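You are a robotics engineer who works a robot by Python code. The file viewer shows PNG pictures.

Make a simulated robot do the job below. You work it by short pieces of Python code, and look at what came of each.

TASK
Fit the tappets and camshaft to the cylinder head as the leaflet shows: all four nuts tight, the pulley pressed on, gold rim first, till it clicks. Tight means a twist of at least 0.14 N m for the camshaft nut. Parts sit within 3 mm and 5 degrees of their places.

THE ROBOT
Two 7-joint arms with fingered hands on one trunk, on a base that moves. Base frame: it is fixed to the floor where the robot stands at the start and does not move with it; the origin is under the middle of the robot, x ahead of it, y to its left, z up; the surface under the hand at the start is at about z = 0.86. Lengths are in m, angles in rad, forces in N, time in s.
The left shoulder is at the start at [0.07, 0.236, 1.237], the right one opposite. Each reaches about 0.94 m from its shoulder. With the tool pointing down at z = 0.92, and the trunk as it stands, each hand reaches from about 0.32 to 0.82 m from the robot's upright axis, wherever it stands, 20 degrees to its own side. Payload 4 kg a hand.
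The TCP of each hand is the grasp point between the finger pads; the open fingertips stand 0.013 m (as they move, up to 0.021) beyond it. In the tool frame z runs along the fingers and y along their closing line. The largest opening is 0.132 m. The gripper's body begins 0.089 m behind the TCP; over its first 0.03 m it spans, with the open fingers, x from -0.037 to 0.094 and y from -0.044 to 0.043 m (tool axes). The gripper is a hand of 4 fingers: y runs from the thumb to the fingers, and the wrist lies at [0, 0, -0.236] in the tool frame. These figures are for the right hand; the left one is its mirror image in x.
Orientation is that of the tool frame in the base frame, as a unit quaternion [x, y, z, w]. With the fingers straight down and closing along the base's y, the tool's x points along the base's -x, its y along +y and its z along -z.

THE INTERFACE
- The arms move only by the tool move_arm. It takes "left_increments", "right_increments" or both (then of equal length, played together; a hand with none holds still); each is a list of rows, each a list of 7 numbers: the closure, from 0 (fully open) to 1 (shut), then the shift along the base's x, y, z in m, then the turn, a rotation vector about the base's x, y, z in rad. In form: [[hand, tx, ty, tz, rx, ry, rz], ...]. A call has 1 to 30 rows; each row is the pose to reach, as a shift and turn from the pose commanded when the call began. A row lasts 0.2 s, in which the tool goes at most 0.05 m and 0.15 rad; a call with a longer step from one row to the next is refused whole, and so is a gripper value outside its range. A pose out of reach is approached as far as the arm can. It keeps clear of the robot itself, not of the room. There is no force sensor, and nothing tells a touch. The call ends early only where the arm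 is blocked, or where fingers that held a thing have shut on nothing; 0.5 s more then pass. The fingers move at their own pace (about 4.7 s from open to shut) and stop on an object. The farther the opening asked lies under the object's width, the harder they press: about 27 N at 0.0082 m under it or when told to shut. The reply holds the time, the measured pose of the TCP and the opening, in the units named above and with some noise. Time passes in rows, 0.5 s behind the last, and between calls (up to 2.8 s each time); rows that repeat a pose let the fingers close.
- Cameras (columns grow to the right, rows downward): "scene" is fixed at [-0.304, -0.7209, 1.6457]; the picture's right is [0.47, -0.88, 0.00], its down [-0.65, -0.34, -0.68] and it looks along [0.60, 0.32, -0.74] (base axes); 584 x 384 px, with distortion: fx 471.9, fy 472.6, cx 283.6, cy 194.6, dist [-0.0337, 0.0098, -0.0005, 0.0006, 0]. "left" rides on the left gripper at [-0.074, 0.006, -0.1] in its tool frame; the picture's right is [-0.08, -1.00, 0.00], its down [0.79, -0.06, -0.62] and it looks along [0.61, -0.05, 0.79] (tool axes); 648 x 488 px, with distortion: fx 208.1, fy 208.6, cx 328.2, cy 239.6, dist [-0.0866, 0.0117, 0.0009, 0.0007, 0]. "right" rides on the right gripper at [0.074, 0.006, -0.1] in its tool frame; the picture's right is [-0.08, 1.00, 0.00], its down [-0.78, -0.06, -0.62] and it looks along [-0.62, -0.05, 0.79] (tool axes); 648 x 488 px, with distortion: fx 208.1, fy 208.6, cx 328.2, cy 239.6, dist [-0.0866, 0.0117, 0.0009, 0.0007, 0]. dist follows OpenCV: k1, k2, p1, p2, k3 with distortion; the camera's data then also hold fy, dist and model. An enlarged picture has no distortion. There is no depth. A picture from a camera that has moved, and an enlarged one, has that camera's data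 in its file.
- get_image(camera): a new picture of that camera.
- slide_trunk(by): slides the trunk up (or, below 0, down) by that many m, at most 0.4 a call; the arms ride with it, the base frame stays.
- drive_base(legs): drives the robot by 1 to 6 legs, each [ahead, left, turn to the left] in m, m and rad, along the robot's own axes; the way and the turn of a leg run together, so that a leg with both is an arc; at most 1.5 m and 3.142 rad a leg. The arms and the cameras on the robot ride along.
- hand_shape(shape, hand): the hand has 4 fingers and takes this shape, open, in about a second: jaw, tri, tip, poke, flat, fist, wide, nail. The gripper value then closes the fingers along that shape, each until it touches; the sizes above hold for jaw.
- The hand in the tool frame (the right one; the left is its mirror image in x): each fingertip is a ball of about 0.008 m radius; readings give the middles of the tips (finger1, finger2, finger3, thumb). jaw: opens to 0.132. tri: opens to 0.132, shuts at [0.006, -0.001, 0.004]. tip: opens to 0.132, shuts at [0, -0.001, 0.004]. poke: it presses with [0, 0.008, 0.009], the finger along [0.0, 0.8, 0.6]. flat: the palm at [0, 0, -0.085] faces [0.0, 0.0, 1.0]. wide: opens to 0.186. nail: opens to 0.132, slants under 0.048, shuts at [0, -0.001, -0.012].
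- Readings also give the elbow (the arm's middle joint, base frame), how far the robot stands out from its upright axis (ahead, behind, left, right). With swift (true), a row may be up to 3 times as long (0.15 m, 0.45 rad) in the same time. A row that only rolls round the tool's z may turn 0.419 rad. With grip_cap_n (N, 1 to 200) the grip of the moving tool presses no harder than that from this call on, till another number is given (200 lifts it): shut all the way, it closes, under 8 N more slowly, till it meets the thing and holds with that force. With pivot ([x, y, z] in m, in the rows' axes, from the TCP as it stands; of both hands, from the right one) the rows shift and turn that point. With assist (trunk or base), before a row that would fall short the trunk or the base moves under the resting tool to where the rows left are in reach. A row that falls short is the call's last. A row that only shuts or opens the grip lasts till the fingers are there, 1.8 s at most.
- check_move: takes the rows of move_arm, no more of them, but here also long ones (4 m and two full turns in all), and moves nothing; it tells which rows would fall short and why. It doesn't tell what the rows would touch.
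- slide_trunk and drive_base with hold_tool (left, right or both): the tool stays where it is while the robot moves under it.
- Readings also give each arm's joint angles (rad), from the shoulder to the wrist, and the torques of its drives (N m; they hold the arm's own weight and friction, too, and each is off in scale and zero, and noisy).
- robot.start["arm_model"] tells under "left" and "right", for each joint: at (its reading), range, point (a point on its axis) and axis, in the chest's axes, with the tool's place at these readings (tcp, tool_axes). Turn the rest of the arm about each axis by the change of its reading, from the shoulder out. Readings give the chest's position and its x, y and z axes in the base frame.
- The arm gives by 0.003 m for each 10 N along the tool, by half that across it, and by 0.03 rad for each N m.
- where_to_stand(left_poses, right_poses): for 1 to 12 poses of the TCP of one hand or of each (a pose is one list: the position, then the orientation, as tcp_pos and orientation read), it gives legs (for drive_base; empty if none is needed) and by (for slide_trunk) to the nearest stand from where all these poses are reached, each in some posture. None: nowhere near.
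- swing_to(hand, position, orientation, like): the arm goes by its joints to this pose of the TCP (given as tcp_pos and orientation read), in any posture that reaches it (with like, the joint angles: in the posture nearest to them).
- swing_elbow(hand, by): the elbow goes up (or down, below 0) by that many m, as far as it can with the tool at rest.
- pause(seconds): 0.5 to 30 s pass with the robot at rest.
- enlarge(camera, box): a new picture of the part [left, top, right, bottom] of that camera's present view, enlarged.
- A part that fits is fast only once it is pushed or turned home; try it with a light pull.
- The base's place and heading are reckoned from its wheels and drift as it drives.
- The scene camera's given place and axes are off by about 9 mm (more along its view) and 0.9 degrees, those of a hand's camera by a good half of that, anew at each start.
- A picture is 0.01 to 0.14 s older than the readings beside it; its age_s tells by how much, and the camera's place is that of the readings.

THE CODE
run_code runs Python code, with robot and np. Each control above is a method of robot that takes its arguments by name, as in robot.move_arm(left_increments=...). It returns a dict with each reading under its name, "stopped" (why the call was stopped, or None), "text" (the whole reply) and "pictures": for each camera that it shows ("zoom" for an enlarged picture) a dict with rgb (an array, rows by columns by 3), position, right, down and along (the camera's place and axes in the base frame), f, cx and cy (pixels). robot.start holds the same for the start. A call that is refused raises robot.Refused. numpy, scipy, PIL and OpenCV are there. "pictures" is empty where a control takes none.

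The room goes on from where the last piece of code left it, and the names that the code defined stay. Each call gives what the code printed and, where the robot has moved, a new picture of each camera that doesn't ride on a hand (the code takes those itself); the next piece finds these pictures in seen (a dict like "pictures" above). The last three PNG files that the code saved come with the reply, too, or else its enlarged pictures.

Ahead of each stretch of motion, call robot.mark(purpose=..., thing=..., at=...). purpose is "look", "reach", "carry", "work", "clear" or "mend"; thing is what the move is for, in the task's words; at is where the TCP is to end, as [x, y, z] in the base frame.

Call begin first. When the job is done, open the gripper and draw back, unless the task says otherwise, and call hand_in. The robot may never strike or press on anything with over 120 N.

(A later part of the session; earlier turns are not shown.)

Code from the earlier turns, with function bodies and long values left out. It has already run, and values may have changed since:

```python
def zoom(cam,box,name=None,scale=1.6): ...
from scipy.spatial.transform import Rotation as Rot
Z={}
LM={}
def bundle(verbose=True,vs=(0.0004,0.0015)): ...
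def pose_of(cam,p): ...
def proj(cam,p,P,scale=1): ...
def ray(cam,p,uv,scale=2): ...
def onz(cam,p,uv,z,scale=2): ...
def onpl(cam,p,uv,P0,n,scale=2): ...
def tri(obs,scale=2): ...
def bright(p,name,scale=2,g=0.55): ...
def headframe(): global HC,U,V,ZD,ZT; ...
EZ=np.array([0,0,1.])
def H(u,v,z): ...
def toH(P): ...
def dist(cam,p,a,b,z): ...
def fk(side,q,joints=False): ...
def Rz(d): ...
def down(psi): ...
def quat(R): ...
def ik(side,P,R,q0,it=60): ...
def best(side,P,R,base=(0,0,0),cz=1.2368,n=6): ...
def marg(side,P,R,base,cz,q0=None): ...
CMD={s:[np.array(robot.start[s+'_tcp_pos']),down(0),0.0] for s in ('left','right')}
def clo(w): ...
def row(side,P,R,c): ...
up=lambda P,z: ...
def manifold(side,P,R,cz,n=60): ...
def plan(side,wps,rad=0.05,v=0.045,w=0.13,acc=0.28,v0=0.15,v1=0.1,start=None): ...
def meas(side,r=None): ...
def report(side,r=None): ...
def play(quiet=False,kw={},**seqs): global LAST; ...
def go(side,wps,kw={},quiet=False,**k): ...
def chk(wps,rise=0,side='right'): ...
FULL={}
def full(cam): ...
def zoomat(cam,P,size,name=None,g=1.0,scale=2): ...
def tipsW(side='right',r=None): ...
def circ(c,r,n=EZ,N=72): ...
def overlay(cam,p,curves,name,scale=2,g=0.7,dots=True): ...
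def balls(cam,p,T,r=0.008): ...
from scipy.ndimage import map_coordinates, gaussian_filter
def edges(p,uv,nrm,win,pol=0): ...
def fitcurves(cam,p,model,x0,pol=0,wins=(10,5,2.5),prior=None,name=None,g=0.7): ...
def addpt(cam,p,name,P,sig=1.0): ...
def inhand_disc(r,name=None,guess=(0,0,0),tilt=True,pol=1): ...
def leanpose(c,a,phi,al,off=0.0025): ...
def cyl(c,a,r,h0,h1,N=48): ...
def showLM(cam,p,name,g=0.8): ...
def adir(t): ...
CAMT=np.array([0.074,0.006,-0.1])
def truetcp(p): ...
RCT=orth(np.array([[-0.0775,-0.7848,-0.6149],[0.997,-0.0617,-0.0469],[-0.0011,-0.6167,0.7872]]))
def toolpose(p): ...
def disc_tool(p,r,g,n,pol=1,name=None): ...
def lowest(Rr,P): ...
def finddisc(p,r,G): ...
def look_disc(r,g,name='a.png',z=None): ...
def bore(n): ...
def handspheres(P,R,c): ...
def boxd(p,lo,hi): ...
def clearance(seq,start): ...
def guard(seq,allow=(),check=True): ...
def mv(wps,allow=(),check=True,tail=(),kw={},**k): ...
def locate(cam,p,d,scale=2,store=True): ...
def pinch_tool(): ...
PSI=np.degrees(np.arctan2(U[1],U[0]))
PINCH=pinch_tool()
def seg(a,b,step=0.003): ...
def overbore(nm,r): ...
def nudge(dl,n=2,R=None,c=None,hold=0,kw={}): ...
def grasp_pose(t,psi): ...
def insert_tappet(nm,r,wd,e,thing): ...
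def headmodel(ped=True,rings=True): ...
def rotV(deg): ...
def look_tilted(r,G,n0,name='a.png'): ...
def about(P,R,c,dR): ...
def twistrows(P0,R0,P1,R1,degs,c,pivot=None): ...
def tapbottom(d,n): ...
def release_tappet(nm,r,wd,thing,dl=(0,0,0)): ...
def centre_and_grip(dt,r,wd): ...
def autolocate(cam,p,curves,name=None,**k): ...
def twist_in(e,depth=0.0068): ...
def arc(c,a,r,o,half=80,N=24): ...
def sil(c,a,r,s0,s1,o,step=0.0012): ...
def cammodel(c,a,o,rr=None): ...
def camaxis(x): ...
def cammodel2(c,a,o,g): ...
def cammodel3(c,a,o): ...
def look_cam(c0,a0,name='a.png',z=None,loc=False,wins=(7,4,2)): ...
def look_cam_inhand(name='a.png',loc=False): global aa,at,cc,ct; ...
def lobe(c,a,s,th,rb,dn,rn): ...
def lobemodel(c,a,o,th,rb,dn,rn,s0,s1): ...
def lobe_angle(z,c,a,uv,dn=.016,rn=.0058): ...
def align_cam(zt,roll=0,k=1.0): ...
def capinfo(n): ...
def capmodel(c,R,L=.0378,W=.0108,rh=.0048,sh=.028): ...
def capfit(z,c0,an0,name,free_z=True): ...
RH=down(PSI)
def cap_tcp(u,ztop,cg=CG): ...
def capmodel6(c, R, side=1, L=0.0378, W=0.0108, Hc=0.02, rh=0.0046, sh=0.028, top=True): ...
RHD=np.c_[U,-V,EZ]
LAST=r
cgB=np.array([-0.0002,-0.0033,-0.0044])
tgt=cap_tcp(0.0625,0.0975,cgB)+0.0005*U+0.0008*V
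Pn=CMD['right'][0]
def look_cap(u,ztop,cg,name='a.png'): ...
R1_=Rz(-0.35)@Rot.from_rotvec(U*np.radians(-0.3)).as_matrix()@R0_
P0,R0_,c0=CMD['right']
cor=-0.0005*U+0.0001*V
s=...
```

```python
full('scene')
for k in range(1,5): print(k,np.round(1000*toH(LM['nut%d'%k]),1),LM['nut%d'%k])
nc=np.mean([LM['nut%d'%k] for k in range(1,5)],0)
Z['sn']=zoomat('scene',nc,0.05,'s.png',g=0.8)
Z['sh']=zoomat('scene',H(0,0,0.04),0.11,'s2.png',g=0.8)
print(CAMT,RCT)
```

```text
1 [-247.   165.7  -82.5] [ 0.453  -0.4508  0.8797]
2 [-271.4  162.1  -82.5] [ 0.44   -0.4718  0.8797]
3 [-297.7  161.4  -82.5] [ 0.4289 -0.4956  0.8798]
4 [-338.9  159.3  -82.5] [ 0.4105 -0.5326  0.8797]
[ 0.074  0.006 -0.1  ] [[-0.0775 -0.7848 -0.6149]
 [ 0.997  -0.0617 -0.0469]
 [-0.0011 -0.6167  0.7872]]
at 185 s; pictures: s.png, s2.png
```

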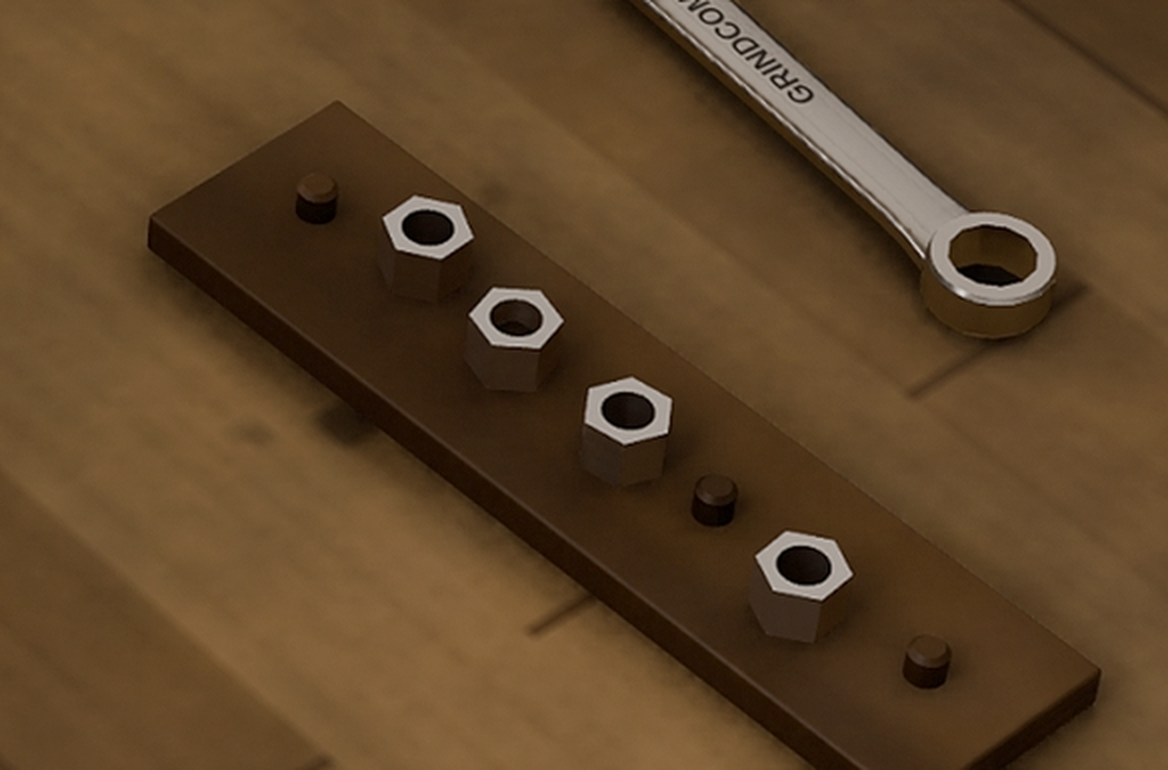

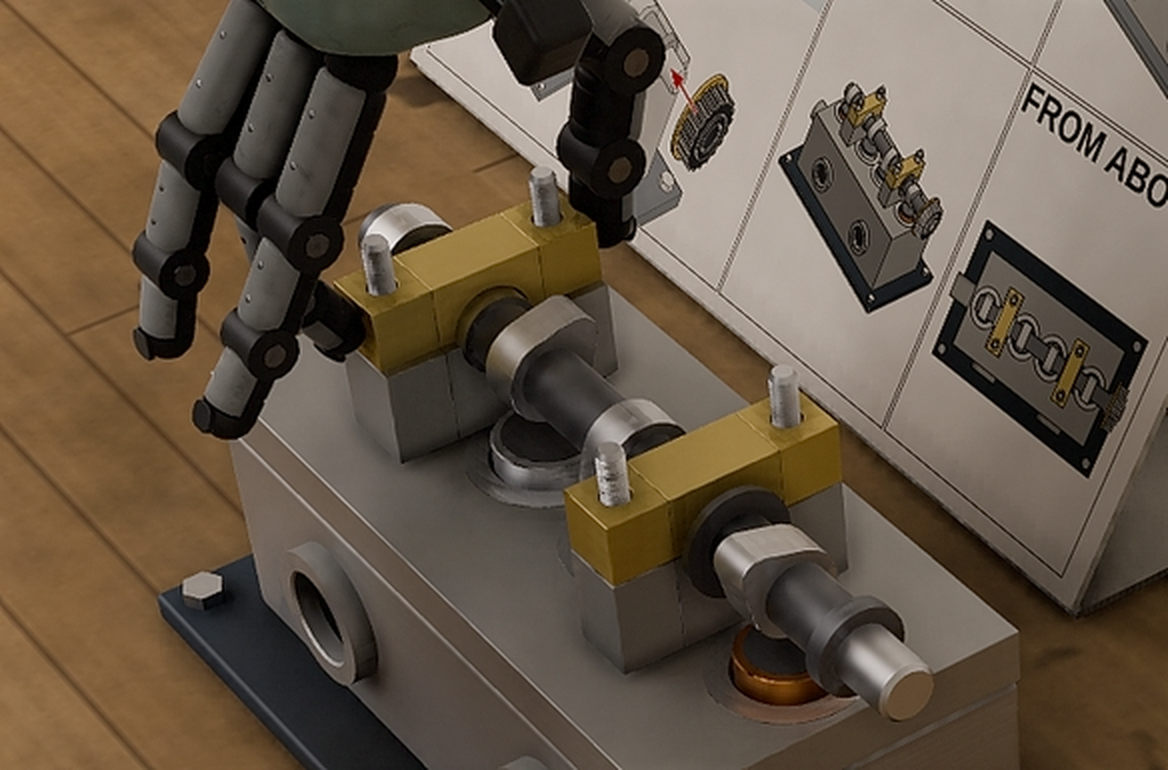

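```python
def hexmodel(c,a,R=np.eye(3),af=0.013,rh=0.0042,N=9):
    """a: direction (rad) of a flat's normal in R's xy"""
    rc=af/np.sqrt(3); K=[c+R@np.array([rc*np.cos(a+np.pi/6+k*np.pi/3),rc*np.sin(a+np.pi/6+k*np.pi/3),0]) for k in range(7)]
    return [np.linspace(K[k],K[k+1],N+4)[2:-2] for k in range(6)]+[circ(c,rh,R[:,2],36)]
picks={1:[(419,195),(462,204),(473,236),(437,260),(394,251),(383,218)],2:[(497,287),(542,290),(564,321),(538,350),(491,347),(469,316)],
       3:[(632,377),(672,397),(669,431),(625,445),(585,425),(588,391)],4:[(788,530),(835,537),(853,571),(819,599),(772,592),(754,558)]}
NUT={}
for k,pp in picks.items():
    Pp=np.array([onz('scene',Z['sn'],p_,0.8797) for p_ in pp]); c_=Pp.mean(0); zc=(Pp[:,0]-c_[0])+1j*(Pp[:,1]-c_[1])
    ang=np.degrees(np.angle(np.mean(zc**6))/6)+30   # a flat's normal
    # tool y direction = psi+90
    psi=(ang-90-PSI+30)%60-30+PSI
    NUT[k]=(LM['nut%d'%k].copy(),psi); print(k,np.round(1000*toH(c_),1),'AF',round(np.abs(zc).mean()*np.sqrt(3)*1000,2),'psi',round(psi,1))
print(down(66)[:,1], np.cos(np.radians(156)),np.sin(np.radians(156)))
for p_ in [(317,185),(715,487),(928,647)]: print('peg',np.round(1000*toH(onz('scene',Z['sn'],p_,ZT+0.013)),1))
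for p_ in [(150,218),(338,101),(1100,670)]: print('board',np.round(1000*toH(onz('scene',Z['sn'],p_,ZT+0.006)),1))
# nut height from a near corner
t=onz('scene',Z['sn'],(538,350),0.8797)
for h in(0.010,0.011,0.012,0.0125): print(h,proj('scene',Z['sn'],[t-h*EZ],2))
for d_ in (2.9,):
    pass
r=robot.get_image(camera='right'); print([k for k in r])
```

```text
1 [-247.4  166.7  -82.6] AF 13.51 psi 39.4
2 [-271.9  163.6  -82.6] AF 13.52 psi 51.9
3 [-298.2  163.2  -82.6] AF 13.34 psi 80.6
4 [-339.3  161.4  -82.6] AF 13.48 psi 44.5
[-0.9135  0.4067  0.    ] -0.9135454576426008 0.40673664307580043
peg [-225.   162.9  -87.6]
peg [-315.7  166.1  -87.6]
peg [-360.9  168.   -87.6]
board [-208.5  140.9  -94.6]
board [-206.8  184.8  -94.6]
board [-377.1  190.9  -94.6]
0.01 [[532.0773 393.2903]]
0.011 [[531.4894 397.5871]]
0.012 [[530.9023 401.8781]]
0.0125 [[530.6091 404.0214]]
['stopped', 'text', 'taken', 'pictures']
at 185 s; pictures: none, as the robot has not moved
```

```python
P0,R0_,c0=CMD['right']; co=clo(0.087)
robot.mark(purpose='clear',thing='second bearing cap',at=(P0+[0,0,0.05]).tolist())
r=play(right=[(P0,R0_,co),(P0+[0,0,0.004],R0_,co),(P0+[0,0,0.02],R0_,co),(P0+[0,0,0.045],R0_,co)],quiet=True)
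nP,nps=NUT[1]; Rn=down(nps); cn=clo(0.024)
tgt=nP+[0,0,0.006]-Rn@PINCH
robot.mark(purpose='reach',thing='first nut',at=(tgt-[0,0,0.008]).tolist())
r=mv([(H(0.03,0.01,0.112),down(PSI-3),cn),(H(-0.17,0.11,0.10),down(nps+8),cn),(tgt+[0,0,0.05],Rn,cn),(tgt,Rn,cn)],v0=0.4,rad=[0.03,0.09,0.04],tail=(cn,))
full('right'); bright(FULL['right'],'f.png',2,0.7)
Z['n']=zoomat('right',nP,0.03,'a.png',g=0.6)
full('scene'); Z['s']=zoomat('scene',nP+[0,0,0.01],0.05,'s.png',g=0.6)
```

```text
rows 14 clear {'table': 0.015, 'head': 0.032, 'ped': 0.051, 'stud': 0.017, 'leaflet': 0.093}
right t 191.3 stopped None P [ 0.452  -0.4524  0.8876] err mm [ 0.  -2.  -2.5] rot err [ 0.0007 -0.0019  0.0019] w 0.0254
  tips [[0.0232, 0.0994, -0.0095], [0.0004, 0.0199, 0.005], [-0.0236, 0.1008, -0.0098], [0.0002, -0.0222, 0.004]] 
  q [1.557, 1.166, -2.135, 1.662, -0.991, -0.056, -0.209] tq [14.23, 0.06, 6.48, -0.14, 0.0, 0.01, 0.04] chest [0.0045, -0.0016, 1.3759]
at 191 s; pictures: scene, f.png, a.png, s.png
```

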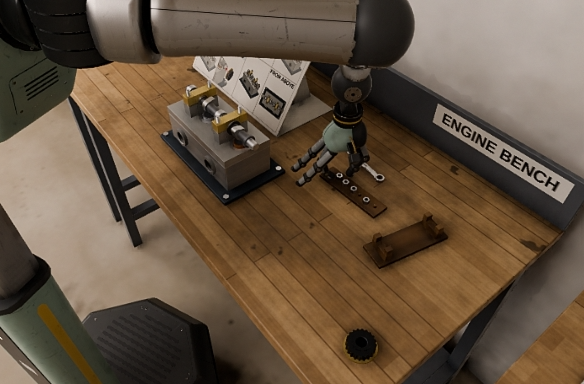

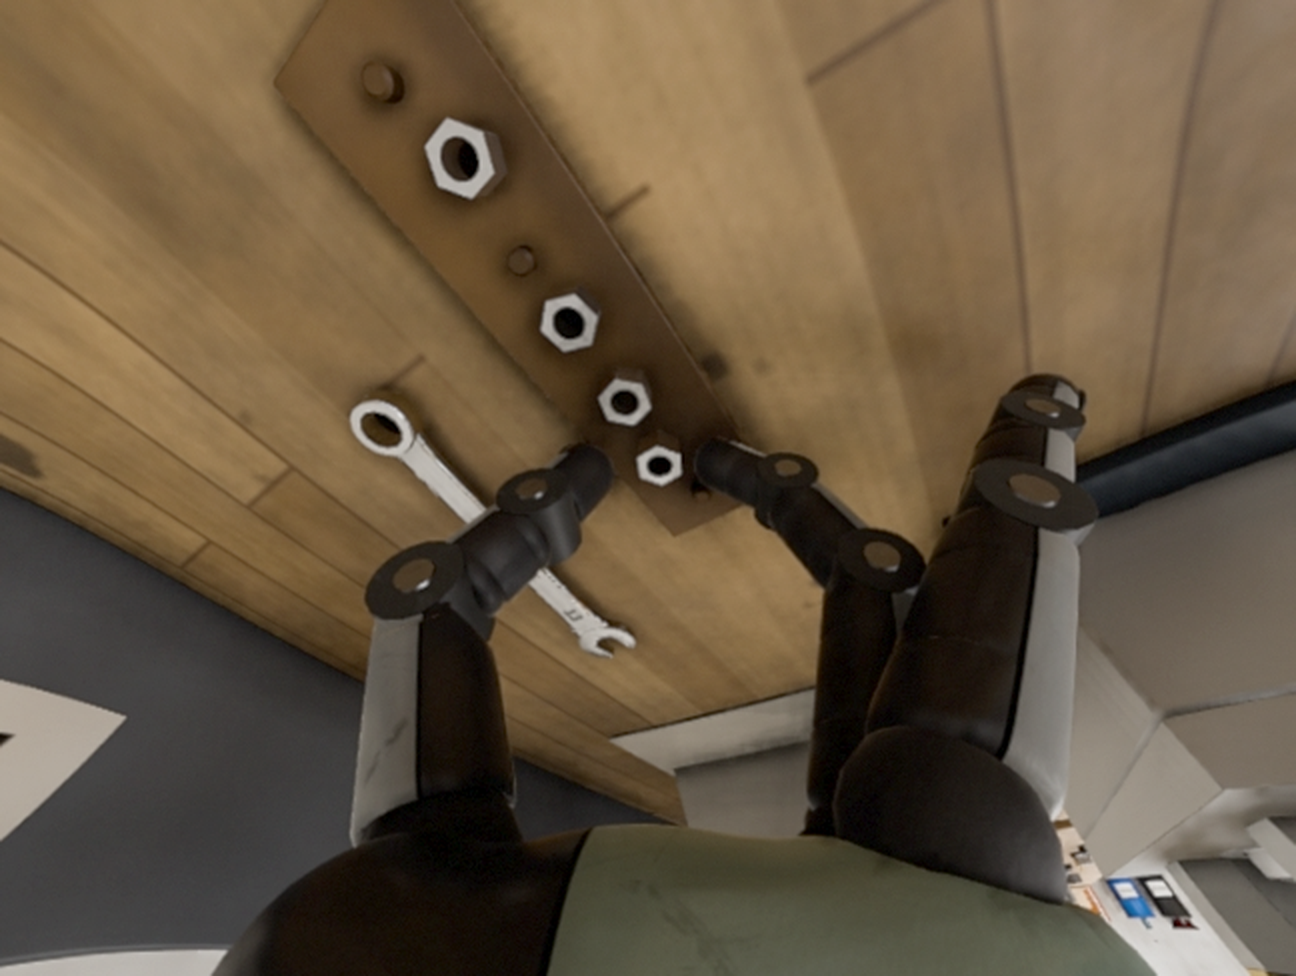

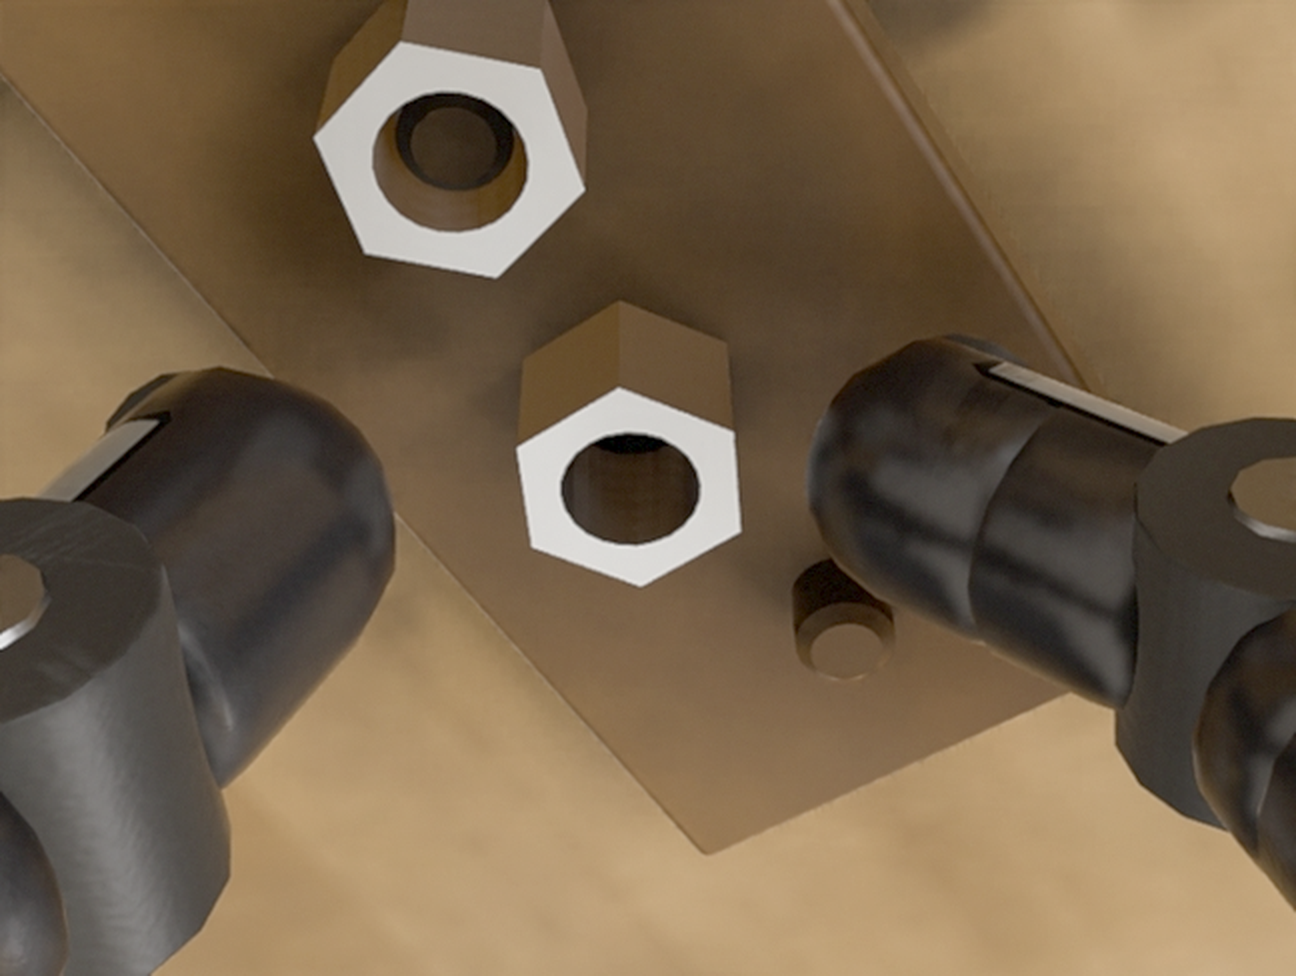

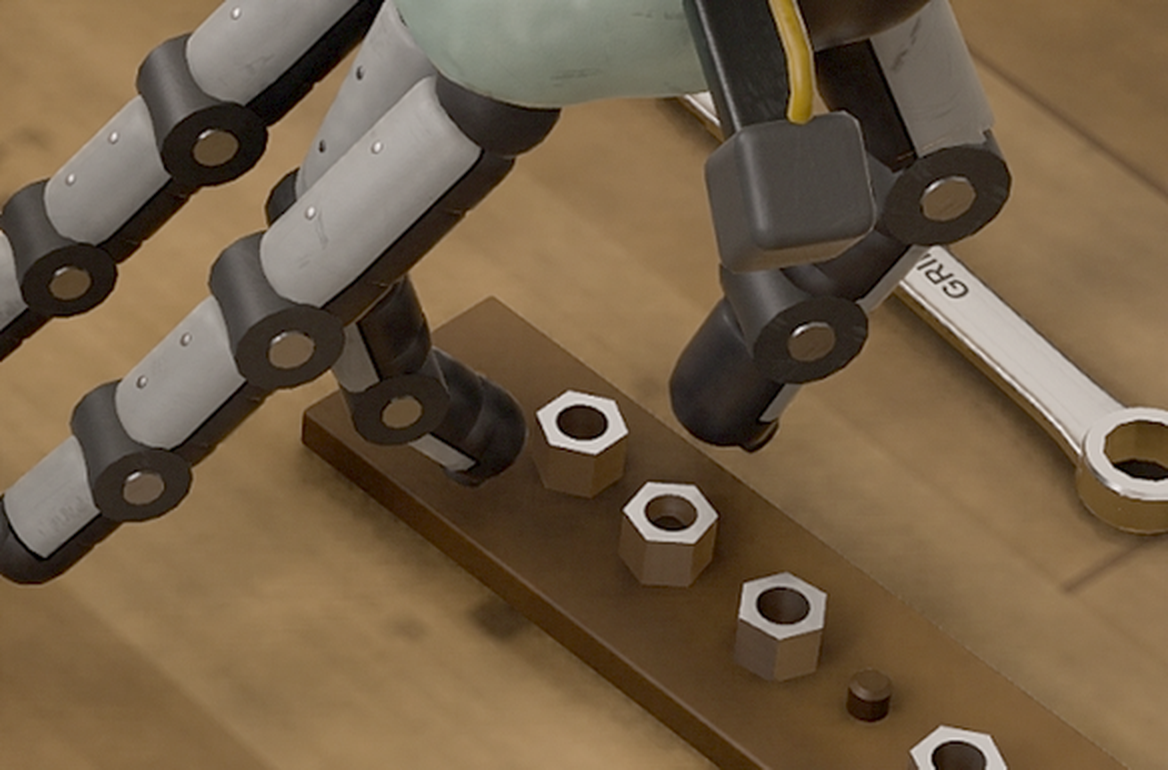

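```python
zn=zoom('right',[190,40,400,260]); Z['n4']=zn
Pt,Rt=toolpose(zn); print('tool',Pt,'meas',meas('right')[0])
init={1:(660,465),2:(625,400),3:(570,322),4:(460,158)}; res={}
for k in range(1,5):
    c_=onz('right',FULL['right'],init[k],0.8797); a_=np.radians(NUT[k][1]+90)
    zz=zoomat('right',c_,0.012)
    x,q=fitcurves('right',zz,lambda x:hexmodel(c_+[x[0],x[1],0],a_+x[2],af=0.013+x[3],rh=0.0042+x[4]),np.zeros(5),[-1]*6+[1],(12,5,3))
    res[k]=c_+[x[0],x[1],0]; print(k,np.round(1000*toH(res[k]),2),'psi',round(NUT[k][1]+np.degrees(x[2]),1),'AF',round(13+1000*x[3],2),'rh',round(4.2+1000*x[4],2),q)
print('d14',np.linalg.norm(res[1]-res[4]))
Z['s']=zoomat('scene',nc,0.05); rs={}
for k in range(1,5):
    c_=LM['nut%d'%k]+0.0013*V; a_=np.radians(NUT[k][1]+90)
    x,q=fitcurves('scene',Z['s'],lambda x:hexmodel(c_+[x[0],x[1],0],a_+x[2],af=0.013+x[3],rh=0.0042+x[4]),np.zeros(5),[-1]*6+[1],(5,3,2))
    rs[k]=c_+[x[0],x[1],0]; print(k,np.round(1000*toH(rs[k]),2),'psi',round(NUT[k][1]+np.degrees(x[2]),1),'AF',round(13+1000*x[3],2),'rh',round(4.2+1000*x[4],2),q)
print('d14',np.linalg.norm(rs[1]-rs[4]))
t=onz('right',Z['n'],(619,387),0.8797)
for h in(0.009,0.010,0.011): print(h,proj('right',Z['n'],[t-h*EZ],2))
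T=Pt+np.array(LAST['right_fingertips'])@Rt.T; print(T)
overlay('right',Z['n'],balls('right',Z['n'],T[[1]],0.008)+balls('right',Z['n'],T[[3]],0.009),'a.png')
Z['s']=zoomat('scene',nP+[0,0,0.01],0.05); off=rs[1]-res[1]
overlay('scene',Z['s'],balls('scene',Z['s'],T[[1]]+off,0.008)+balls('scene',Z['s'],T[[3]]+off,0.009),'s.png')
```

```text
tool [ 0.4518 -0.4545  0.8881] meas [ 0.452  -0.4524  0.8876]
1 [-247.3   166.75  -82.55] psi 40.6 AF 12.69 rh 4.33 (1.0, 0.18, 71)
2 [-271.83  163.64  -82.55] psi 53.0 AF 12.76 rh 4.35 (1.0, 0.16, 67)
3 [-298.43  163.26  -82.55] psi 78.0 AF 12.82 rh 4.35 (1.0, 0.18, 64)
4 [-340.12  161.22  -82.55] psi 35.8 AF 13.6 rh 4.35 (0.8, 0.23, 55)
d14 0.09298584407384468
1 [-247.34  166.61  -82.51] psi 40.7 AF 15.18 rh 4.24 (1.0, 0.07, 86)
2 [-271.62  163.6   -82.52] psi 55.3 AF 8.3 rh 4.25 (1.0, 0.18, 90)
3 [-298.05  163.17  -82.48] psi 82.5 AF 8.26 rh 4.26 (1.0, 0.19, 90)
4 [-339.43  161.3   -82.54] psi 42.7 AF 14.99 rh 4.27 (0.99, 0.19, 88)
d14 0.09225134368364515
0.009 [[619.1857 308.9689]]
0.01 [[619.2051 300.7993]]
0.011 [[619.2244 292.7235]]
[[ 0.3706 -0.3926  0.8974]
 [ 0.4389 -0.4394  0.8831]
 [ 0.4059 -0.3617  0.8979]
 [ 0.4658 -0.4717  0.8842]]
at 191 s; pictures: a.png, s.png
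```

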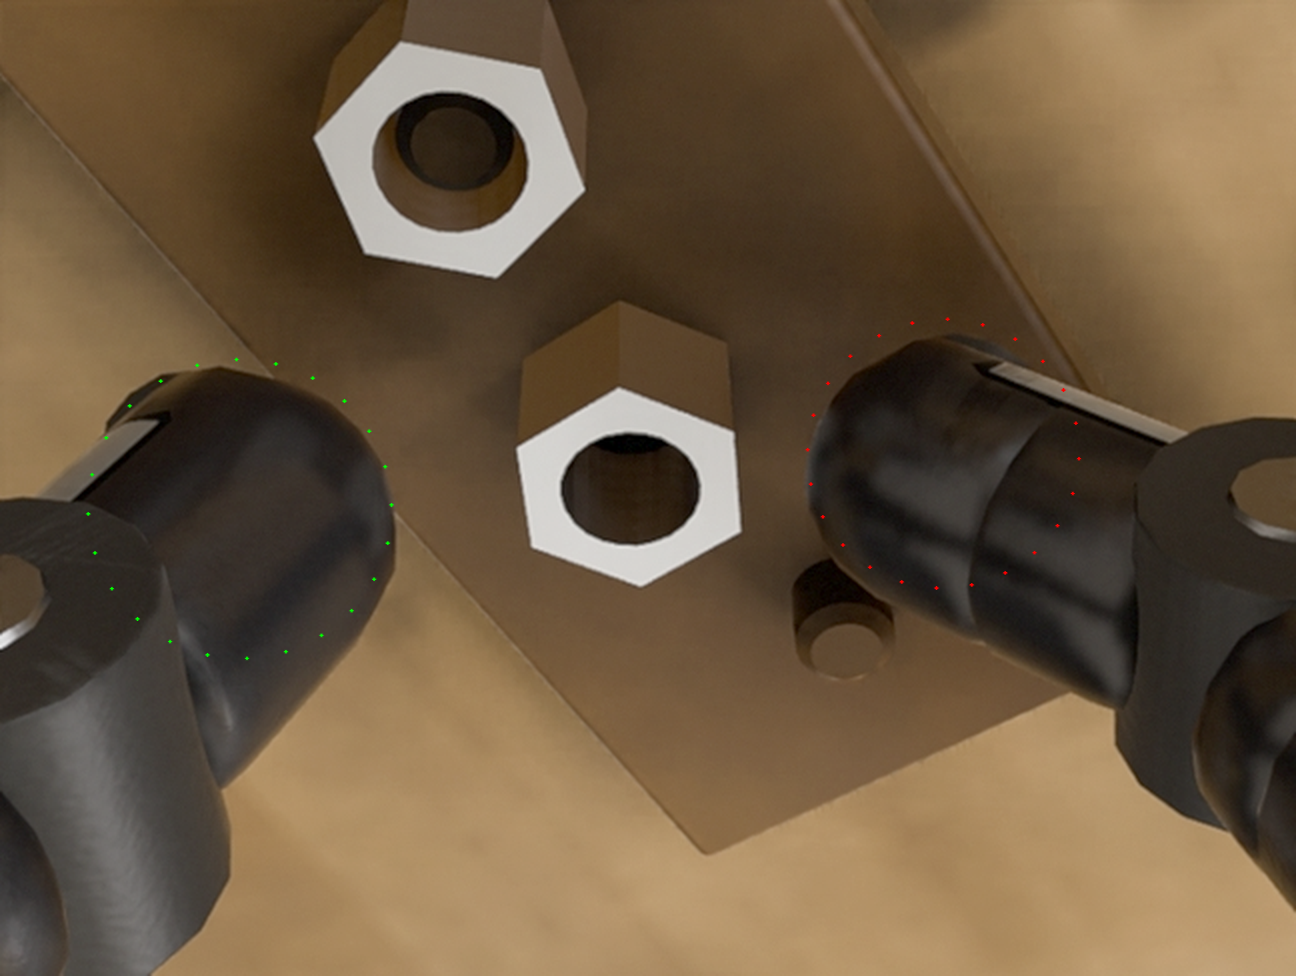

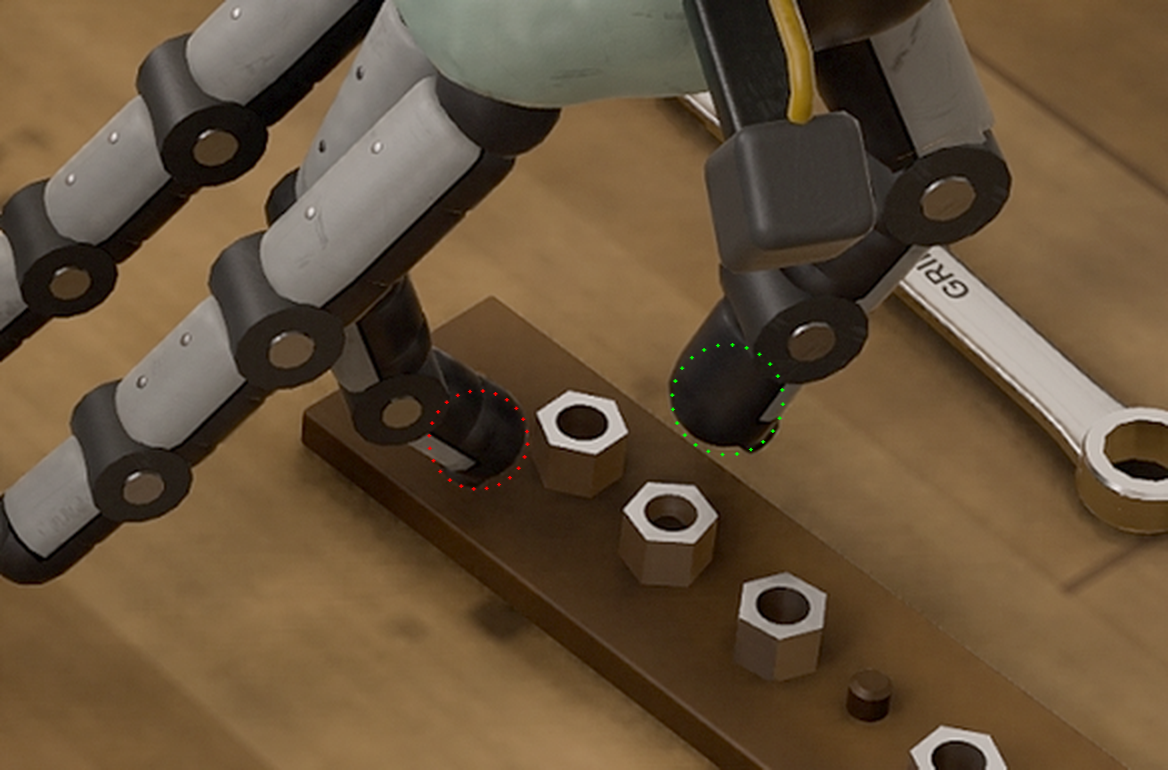

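```python
def hexmodel(c,a,R=np.eye(3),af=0.013,rh=0.0043,N=9):
    rc=af/np.sqrt(3); K=[c+R@np.array([rc*np.cos(a+np.pi/6+k*np.pi/3),rc*np.sin(a+np.pi/6+k*np.pi/3),0]) for k in range(7)]
    return [np.linspace(K[k],K[k+1],N+4)[2:-2] for k in range(6)]+[circ(c,rh,R[:,2],36)]
for k in range(1,5):
    c_=onz('right',FULL['right'],init[k],0.8806); a_=np.radians(NUT[k][1]+90)
    zz=zoomat('right',c_,0.012)
    x,q=fitcurves('right',zz,lambda x:hexmodel(c_+[x[0],x[1],0],a_+x[2],af=0.013+x[3],rh=0.0042+x[4]),np.zeros(5),[0]*6+[1],(12,5,3))
    res[k]=c_+[x[0],x[1],0]; print(k,np.round(1000*toH(res[k]),2),'psi',round(NUT[k][1]+np.degrees(x[2]),1),'AF',round(13+1000*x[3],2),'rh',round(4.2+1000*x[4],2),q,'tool',np.round(1000*Rt.T@(res[k]-Pt),2))
    NUT[k]=(res[k].copy(),NUT[k][1]+np.degrees(x[2]))
print('d14',np.linalg.norm(res[1]-res[4]))
zs=zoomat('scene',nc,0.05)
for k in range(1,5):
    c_=LM['nut%d'%k]+0.0013*V; a_=np.radians(NUT[k][1]+90)
    x,q=fitcurves('scene',zs,lambda x:hexmodel(c_+[x[0],x[1],0],a_+x[2],af=0.013+x[3],rh=0.0042+x[4]),np.zeros(5),[0]*6+[1],(3,2,2))
    rs[k]=c_+[x[0],x[1],0]; print(k,np.round(1000*toH(rs[k]),2),'psi',round(NUT[k][1]+np.degrees(x[2]),1),'AF',round(13+1000*x[3],2),'rh',round(4.2+1000*x[4],2),q)
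print('d14',np.linalg.norm(rs[1]-rs[4])); print(CMD['right'][0]-Pt)
```

```text
1 [-247.85  166.42  -81.65] psi 40.5 AF 13.26 rh 4.29 (1.0, 0.23, 90) tool [-2.74  1.07  7.54]
2 [-272.18  163.34  -81.65] psi 53.2 AF 13.22 rh 4.32 (1.0, 0.22, 90) tool [20.32 -7.26  7.45]
3 [-298.55  162.95  -81.65] psi 77.9 AF 13.19 rh 4.32 (1.0, 0.22, 90) tool [ 43.98 -18.91   7.36]
4 [-339.91  160.94  -81.65] psi 43.0 AF 13.17 rh 4.31 (1.0, 0.2, 90) tool [ 81.74 -35.92   7.22]
d14 0.0922237738355875
1 [-247.32  166.62  -82.51] psi 40.1 AF 13.31 rh 4.25 (1.0, 0.21, 90)
2 [-271.6   163.62  -82.52] psi 52.7 AF 13.3 rh 4.25 (1.0, 0.01, 90)
3 [-298.04  163.21  -82.48] psi 77.7 AF 13.32 rh 4.27 (1.0, 0.19, 90)
4 [-339.44  161.31  -82.54] psi 42.7 AF 13.26 rh 4.27 (1.0, 0.04, 90)
d14 0.0922752689961413
[0.0002 0.0041 0.002 ]
at 191 s; pictures: 505_zoom.png, 506_zoom.png, 507_zoom.png
```

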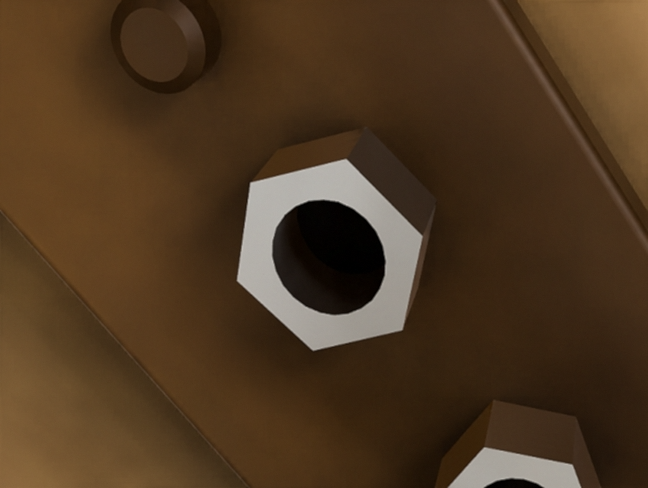

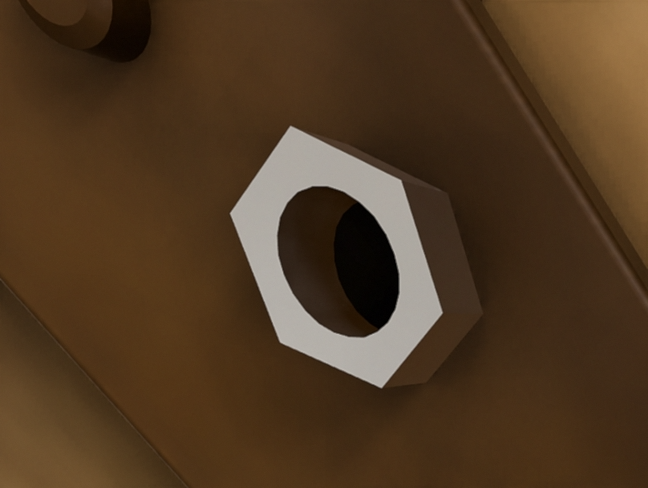

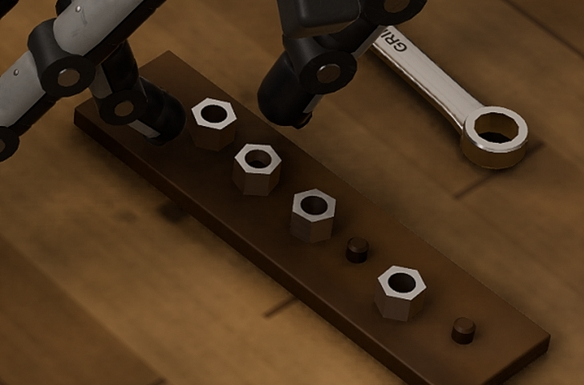

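```python
def look_nut(ct,psi,name='a.png',free=(0.004,0.004,0.004,0.02,0.02),wins=(25,10,4,3),quiet=False):
    """fit the nut top (guess ct in tool frame); returns centre in tool, world centre, psi, tilt"""
    full('right'); Pt,Rt=toolpose(FULL['right']); c0=Pt+Rt@np.array(ct); z=zoomat('right',c0-0.003*EZ,0.014); Z['n']=z; Pt,Rt=toolpose(z); c0=Pt+Rt@np.array(ct)
    o,_=pose_of('right',z); a0=np.radians(psi+90)
    # coarse: centroid of the dark bore / bright top by template score
    im=gaussian_filter(z['rgb'].astype(float).mean(2)**0.6,1.5); gy,gx=np.gradient(im); cs=hexmodel(c0,a0,af=0.0132)
    uv=np.vstack([proj('right',z,c) for c in cs]); n=np.vstack([np.gradient(proj('right',z,c),axis=0)[:,::-1]*[1,-1] for c in cs]); n/=np.linalg.norm(n,axis=1)[:,None]; best=(-1,0,0)
    for dx in range(-36,37,2):
        for dy in range(-36,37,2):
            w=(uv+[dx,dy])[:,::-1].T; g=np.abs(map_coordinates(gx,w,order=1)*n[:,0]+map_coordinates(gy,w,order=1)*n[:,1]); sc=np.sum(g/(g+0.5))
            if sc>best[0]: best=(sc,dx,dy)
    c0=onz('right',z,proj('right',z,[c0],2)[0]+2*np.array(best[1:]),c0[2])
    mod=lambda x:hexmodel(c0+x[:3],a0+x[5],Rot.from_rotvec([x[3],x[4],0]).as_matrix(),af=0.013+2*x[6],rh=0.00441-x[6])
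    x,q=fitcurves('right',z,mod,[0,0,0,0,0,0,0.00012],0,(7,4,3),prior=list(free)+[0.3,0.0002],name=name,g=0.6)
    c=c0+x[:3]; t=Rt.T@(c-Pt)
    if not quiet: print('nut',q,'tool',np.round(1000*t,2),'H',np.round(1000*toH(c),2),'psi',round(psi+np.degrees(x[5]),1),'tilt about tool x,y',np.round(np.degrees(Rt.T@[x[3],x[4],0])[:2],1),'bloom',round(1000*x[6],2))
    return t,c,psi+np.degrees(x[5]),x[3:5]
t,c,ps,_=look_nut([-0.0027,0.001,0.0075],40.5,None)
NG=np.array([-0.0005,-0.001,0.003])
Rn=down(40.3); d=Rn@((np.array([-0.00274,0.00107,0.0075])-NG)*[0.9,0.9,0.95])
r=nudge(d,3,R=Rn,hold=1)
t,c,ps,_=look_nut(NG,40.5)
full('scene'); Z['s']=zoomat('scene',nP+[0,0,0.01],0.05,'s.png',g=0.6)
```

```text
nut (1.0, 0.23, 90) tool [-2.71  1.07  7.5 ] H [-247.88  166.41  -81.61] psi 40.6 tilt about tool x,y [-0.2  0.1] bloom 0.13
right t 192.2 stopped None P [ 0.4519 -0.4471  0.8831] err mm [-0.4  0.5 -2.7] rot err [ 0.0026 -0.0012 -0.0029] w 0.0254
  tips [[0.0232, 0.0994, -0.0095], [0.0004, 0.0199, 0.005], [-0.0236, 0.1008, -0.0098], [0.0002, -0.0222, 0.004]] 
  q [1.548, 1.155, -2.133, 1.663, -0.984, -0.059, -0.208] tq [13.8, 0.77, 6.33, 0.08, 0.17, 0.0, 0.06] chest [0.0047, -0.0014, 1.3759]
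nut (1.0, 0.22, 90) tool [ 0.47 -2.58  4.01] H [-246.28  166.46  -82.06] psi 40.6 tilt about tool x,y [-0.1  0. ] bloom 0.12
at 192 s; pictures: scene, a.png, s.png
```

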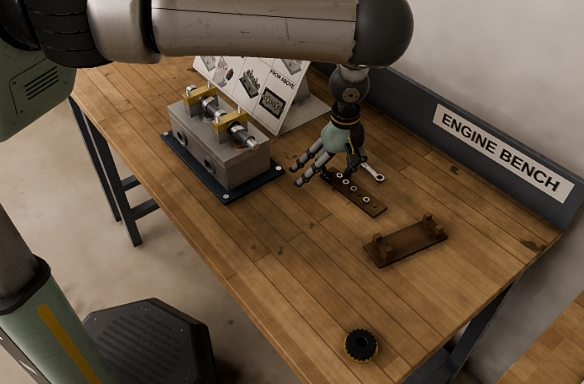

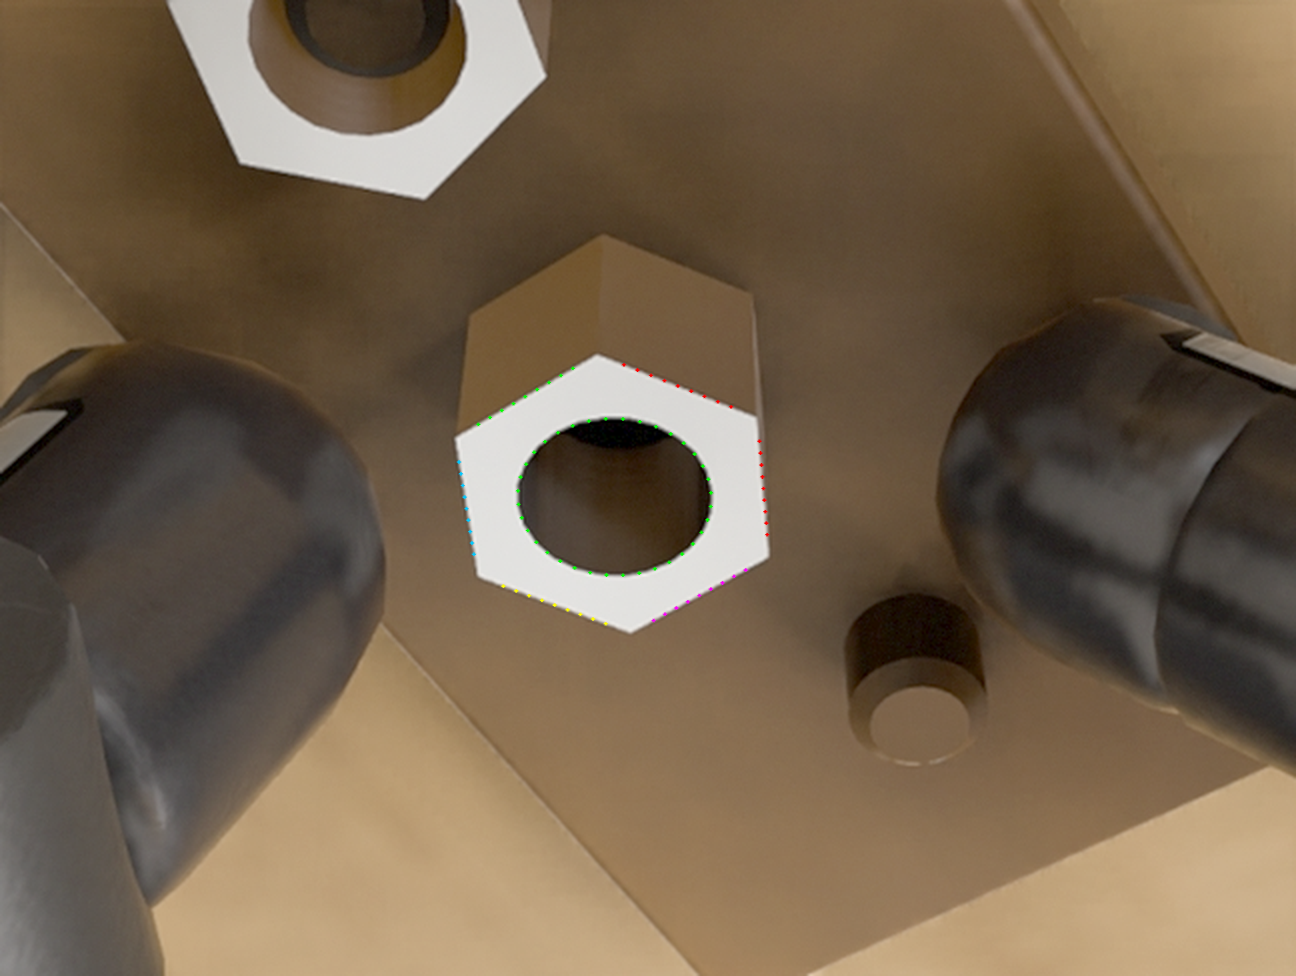

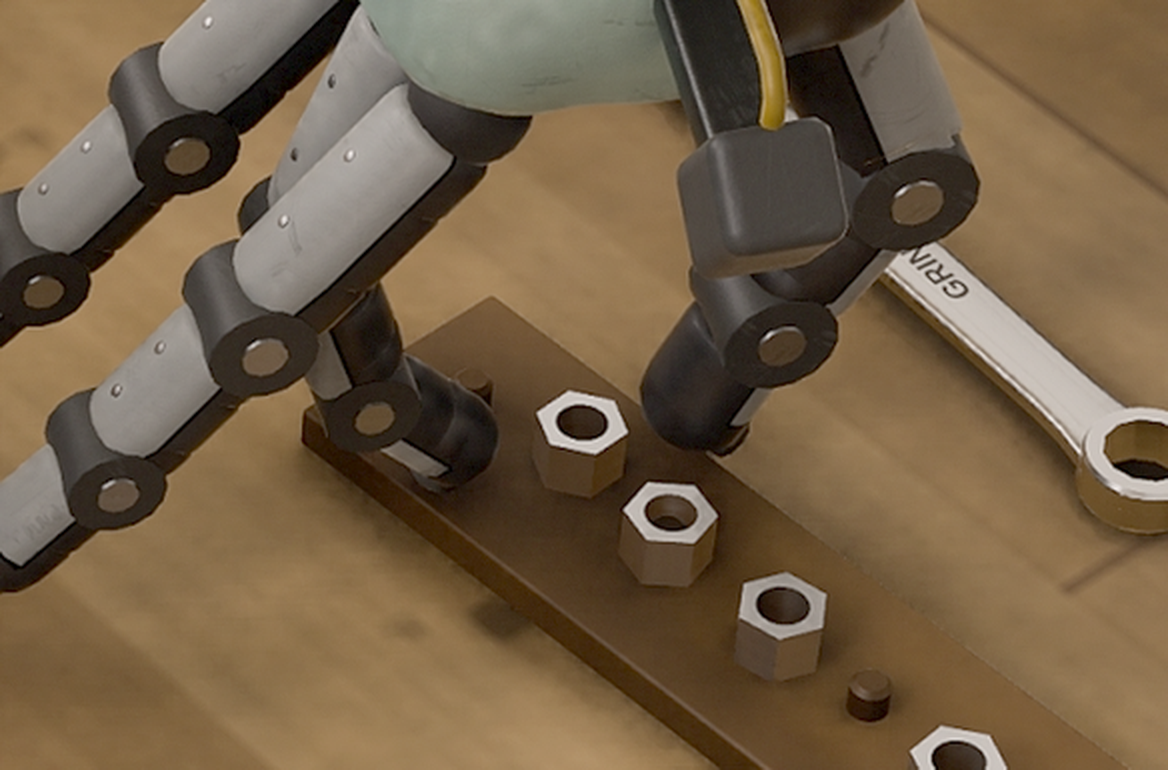

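```python
P0,R0_,c0=CMD['right']; dl=R0_@np.array([0.0008,-0.0012,0]); c18=clo(0.0185)
s=[(P0+dl*0.6,R0_,c18),(P0+dl-0.0005*EZ,R0_,c18),(P0+dl-0.001*EZ,R0_,c18),(P0+dl-0.001*EZ,R0_,1.0),(P0+dl-0.001*EZ,R0_,1.0)]
r=play(right=s,kw=dict(grip_cap_n=8))
t,c,ps,_=look_nut(NG,40.5,free=(0.004,0.004,0.004,0.1,0.1))
full('scene'); Z['s']=zoomat('scene',nP+[0,0,0.01],0.05,'s.png',g=0.6)
```

```text
right t 194.7 stopped None P [ 0.4532 -0.4488  0.8831] err mm [ 0.7  0.3 -1.7] rot err [ 0.0033 -0.0031 -0.0029] w 0.0094
  tips [[0.0236, 0.0895, -0.002], [-0.0007, 0.012, 0.0049], [-0.0233, 0.0877, -0.0008], [-0.0005, -0.0147, 0.0038]] 
  q [1.546, 1.157, -2.135, 1.66, -0.983, -0.059, -0.211] tq [13.07, 0.2, 5.85, 0.01, 0.05, 0.26, 0.01] chest [0.0045, -0.0014, 1.3759]
nut (0.89, 0.21, 74) tool [-0.79 -0.16  3.5 ] H [-246.13  164.69  -82.19] psi 40.0 tilt about tool x,y [-1.4 -0.3] bloom 0.12
at 195 s; pictures: scene, a.png, s.png
```

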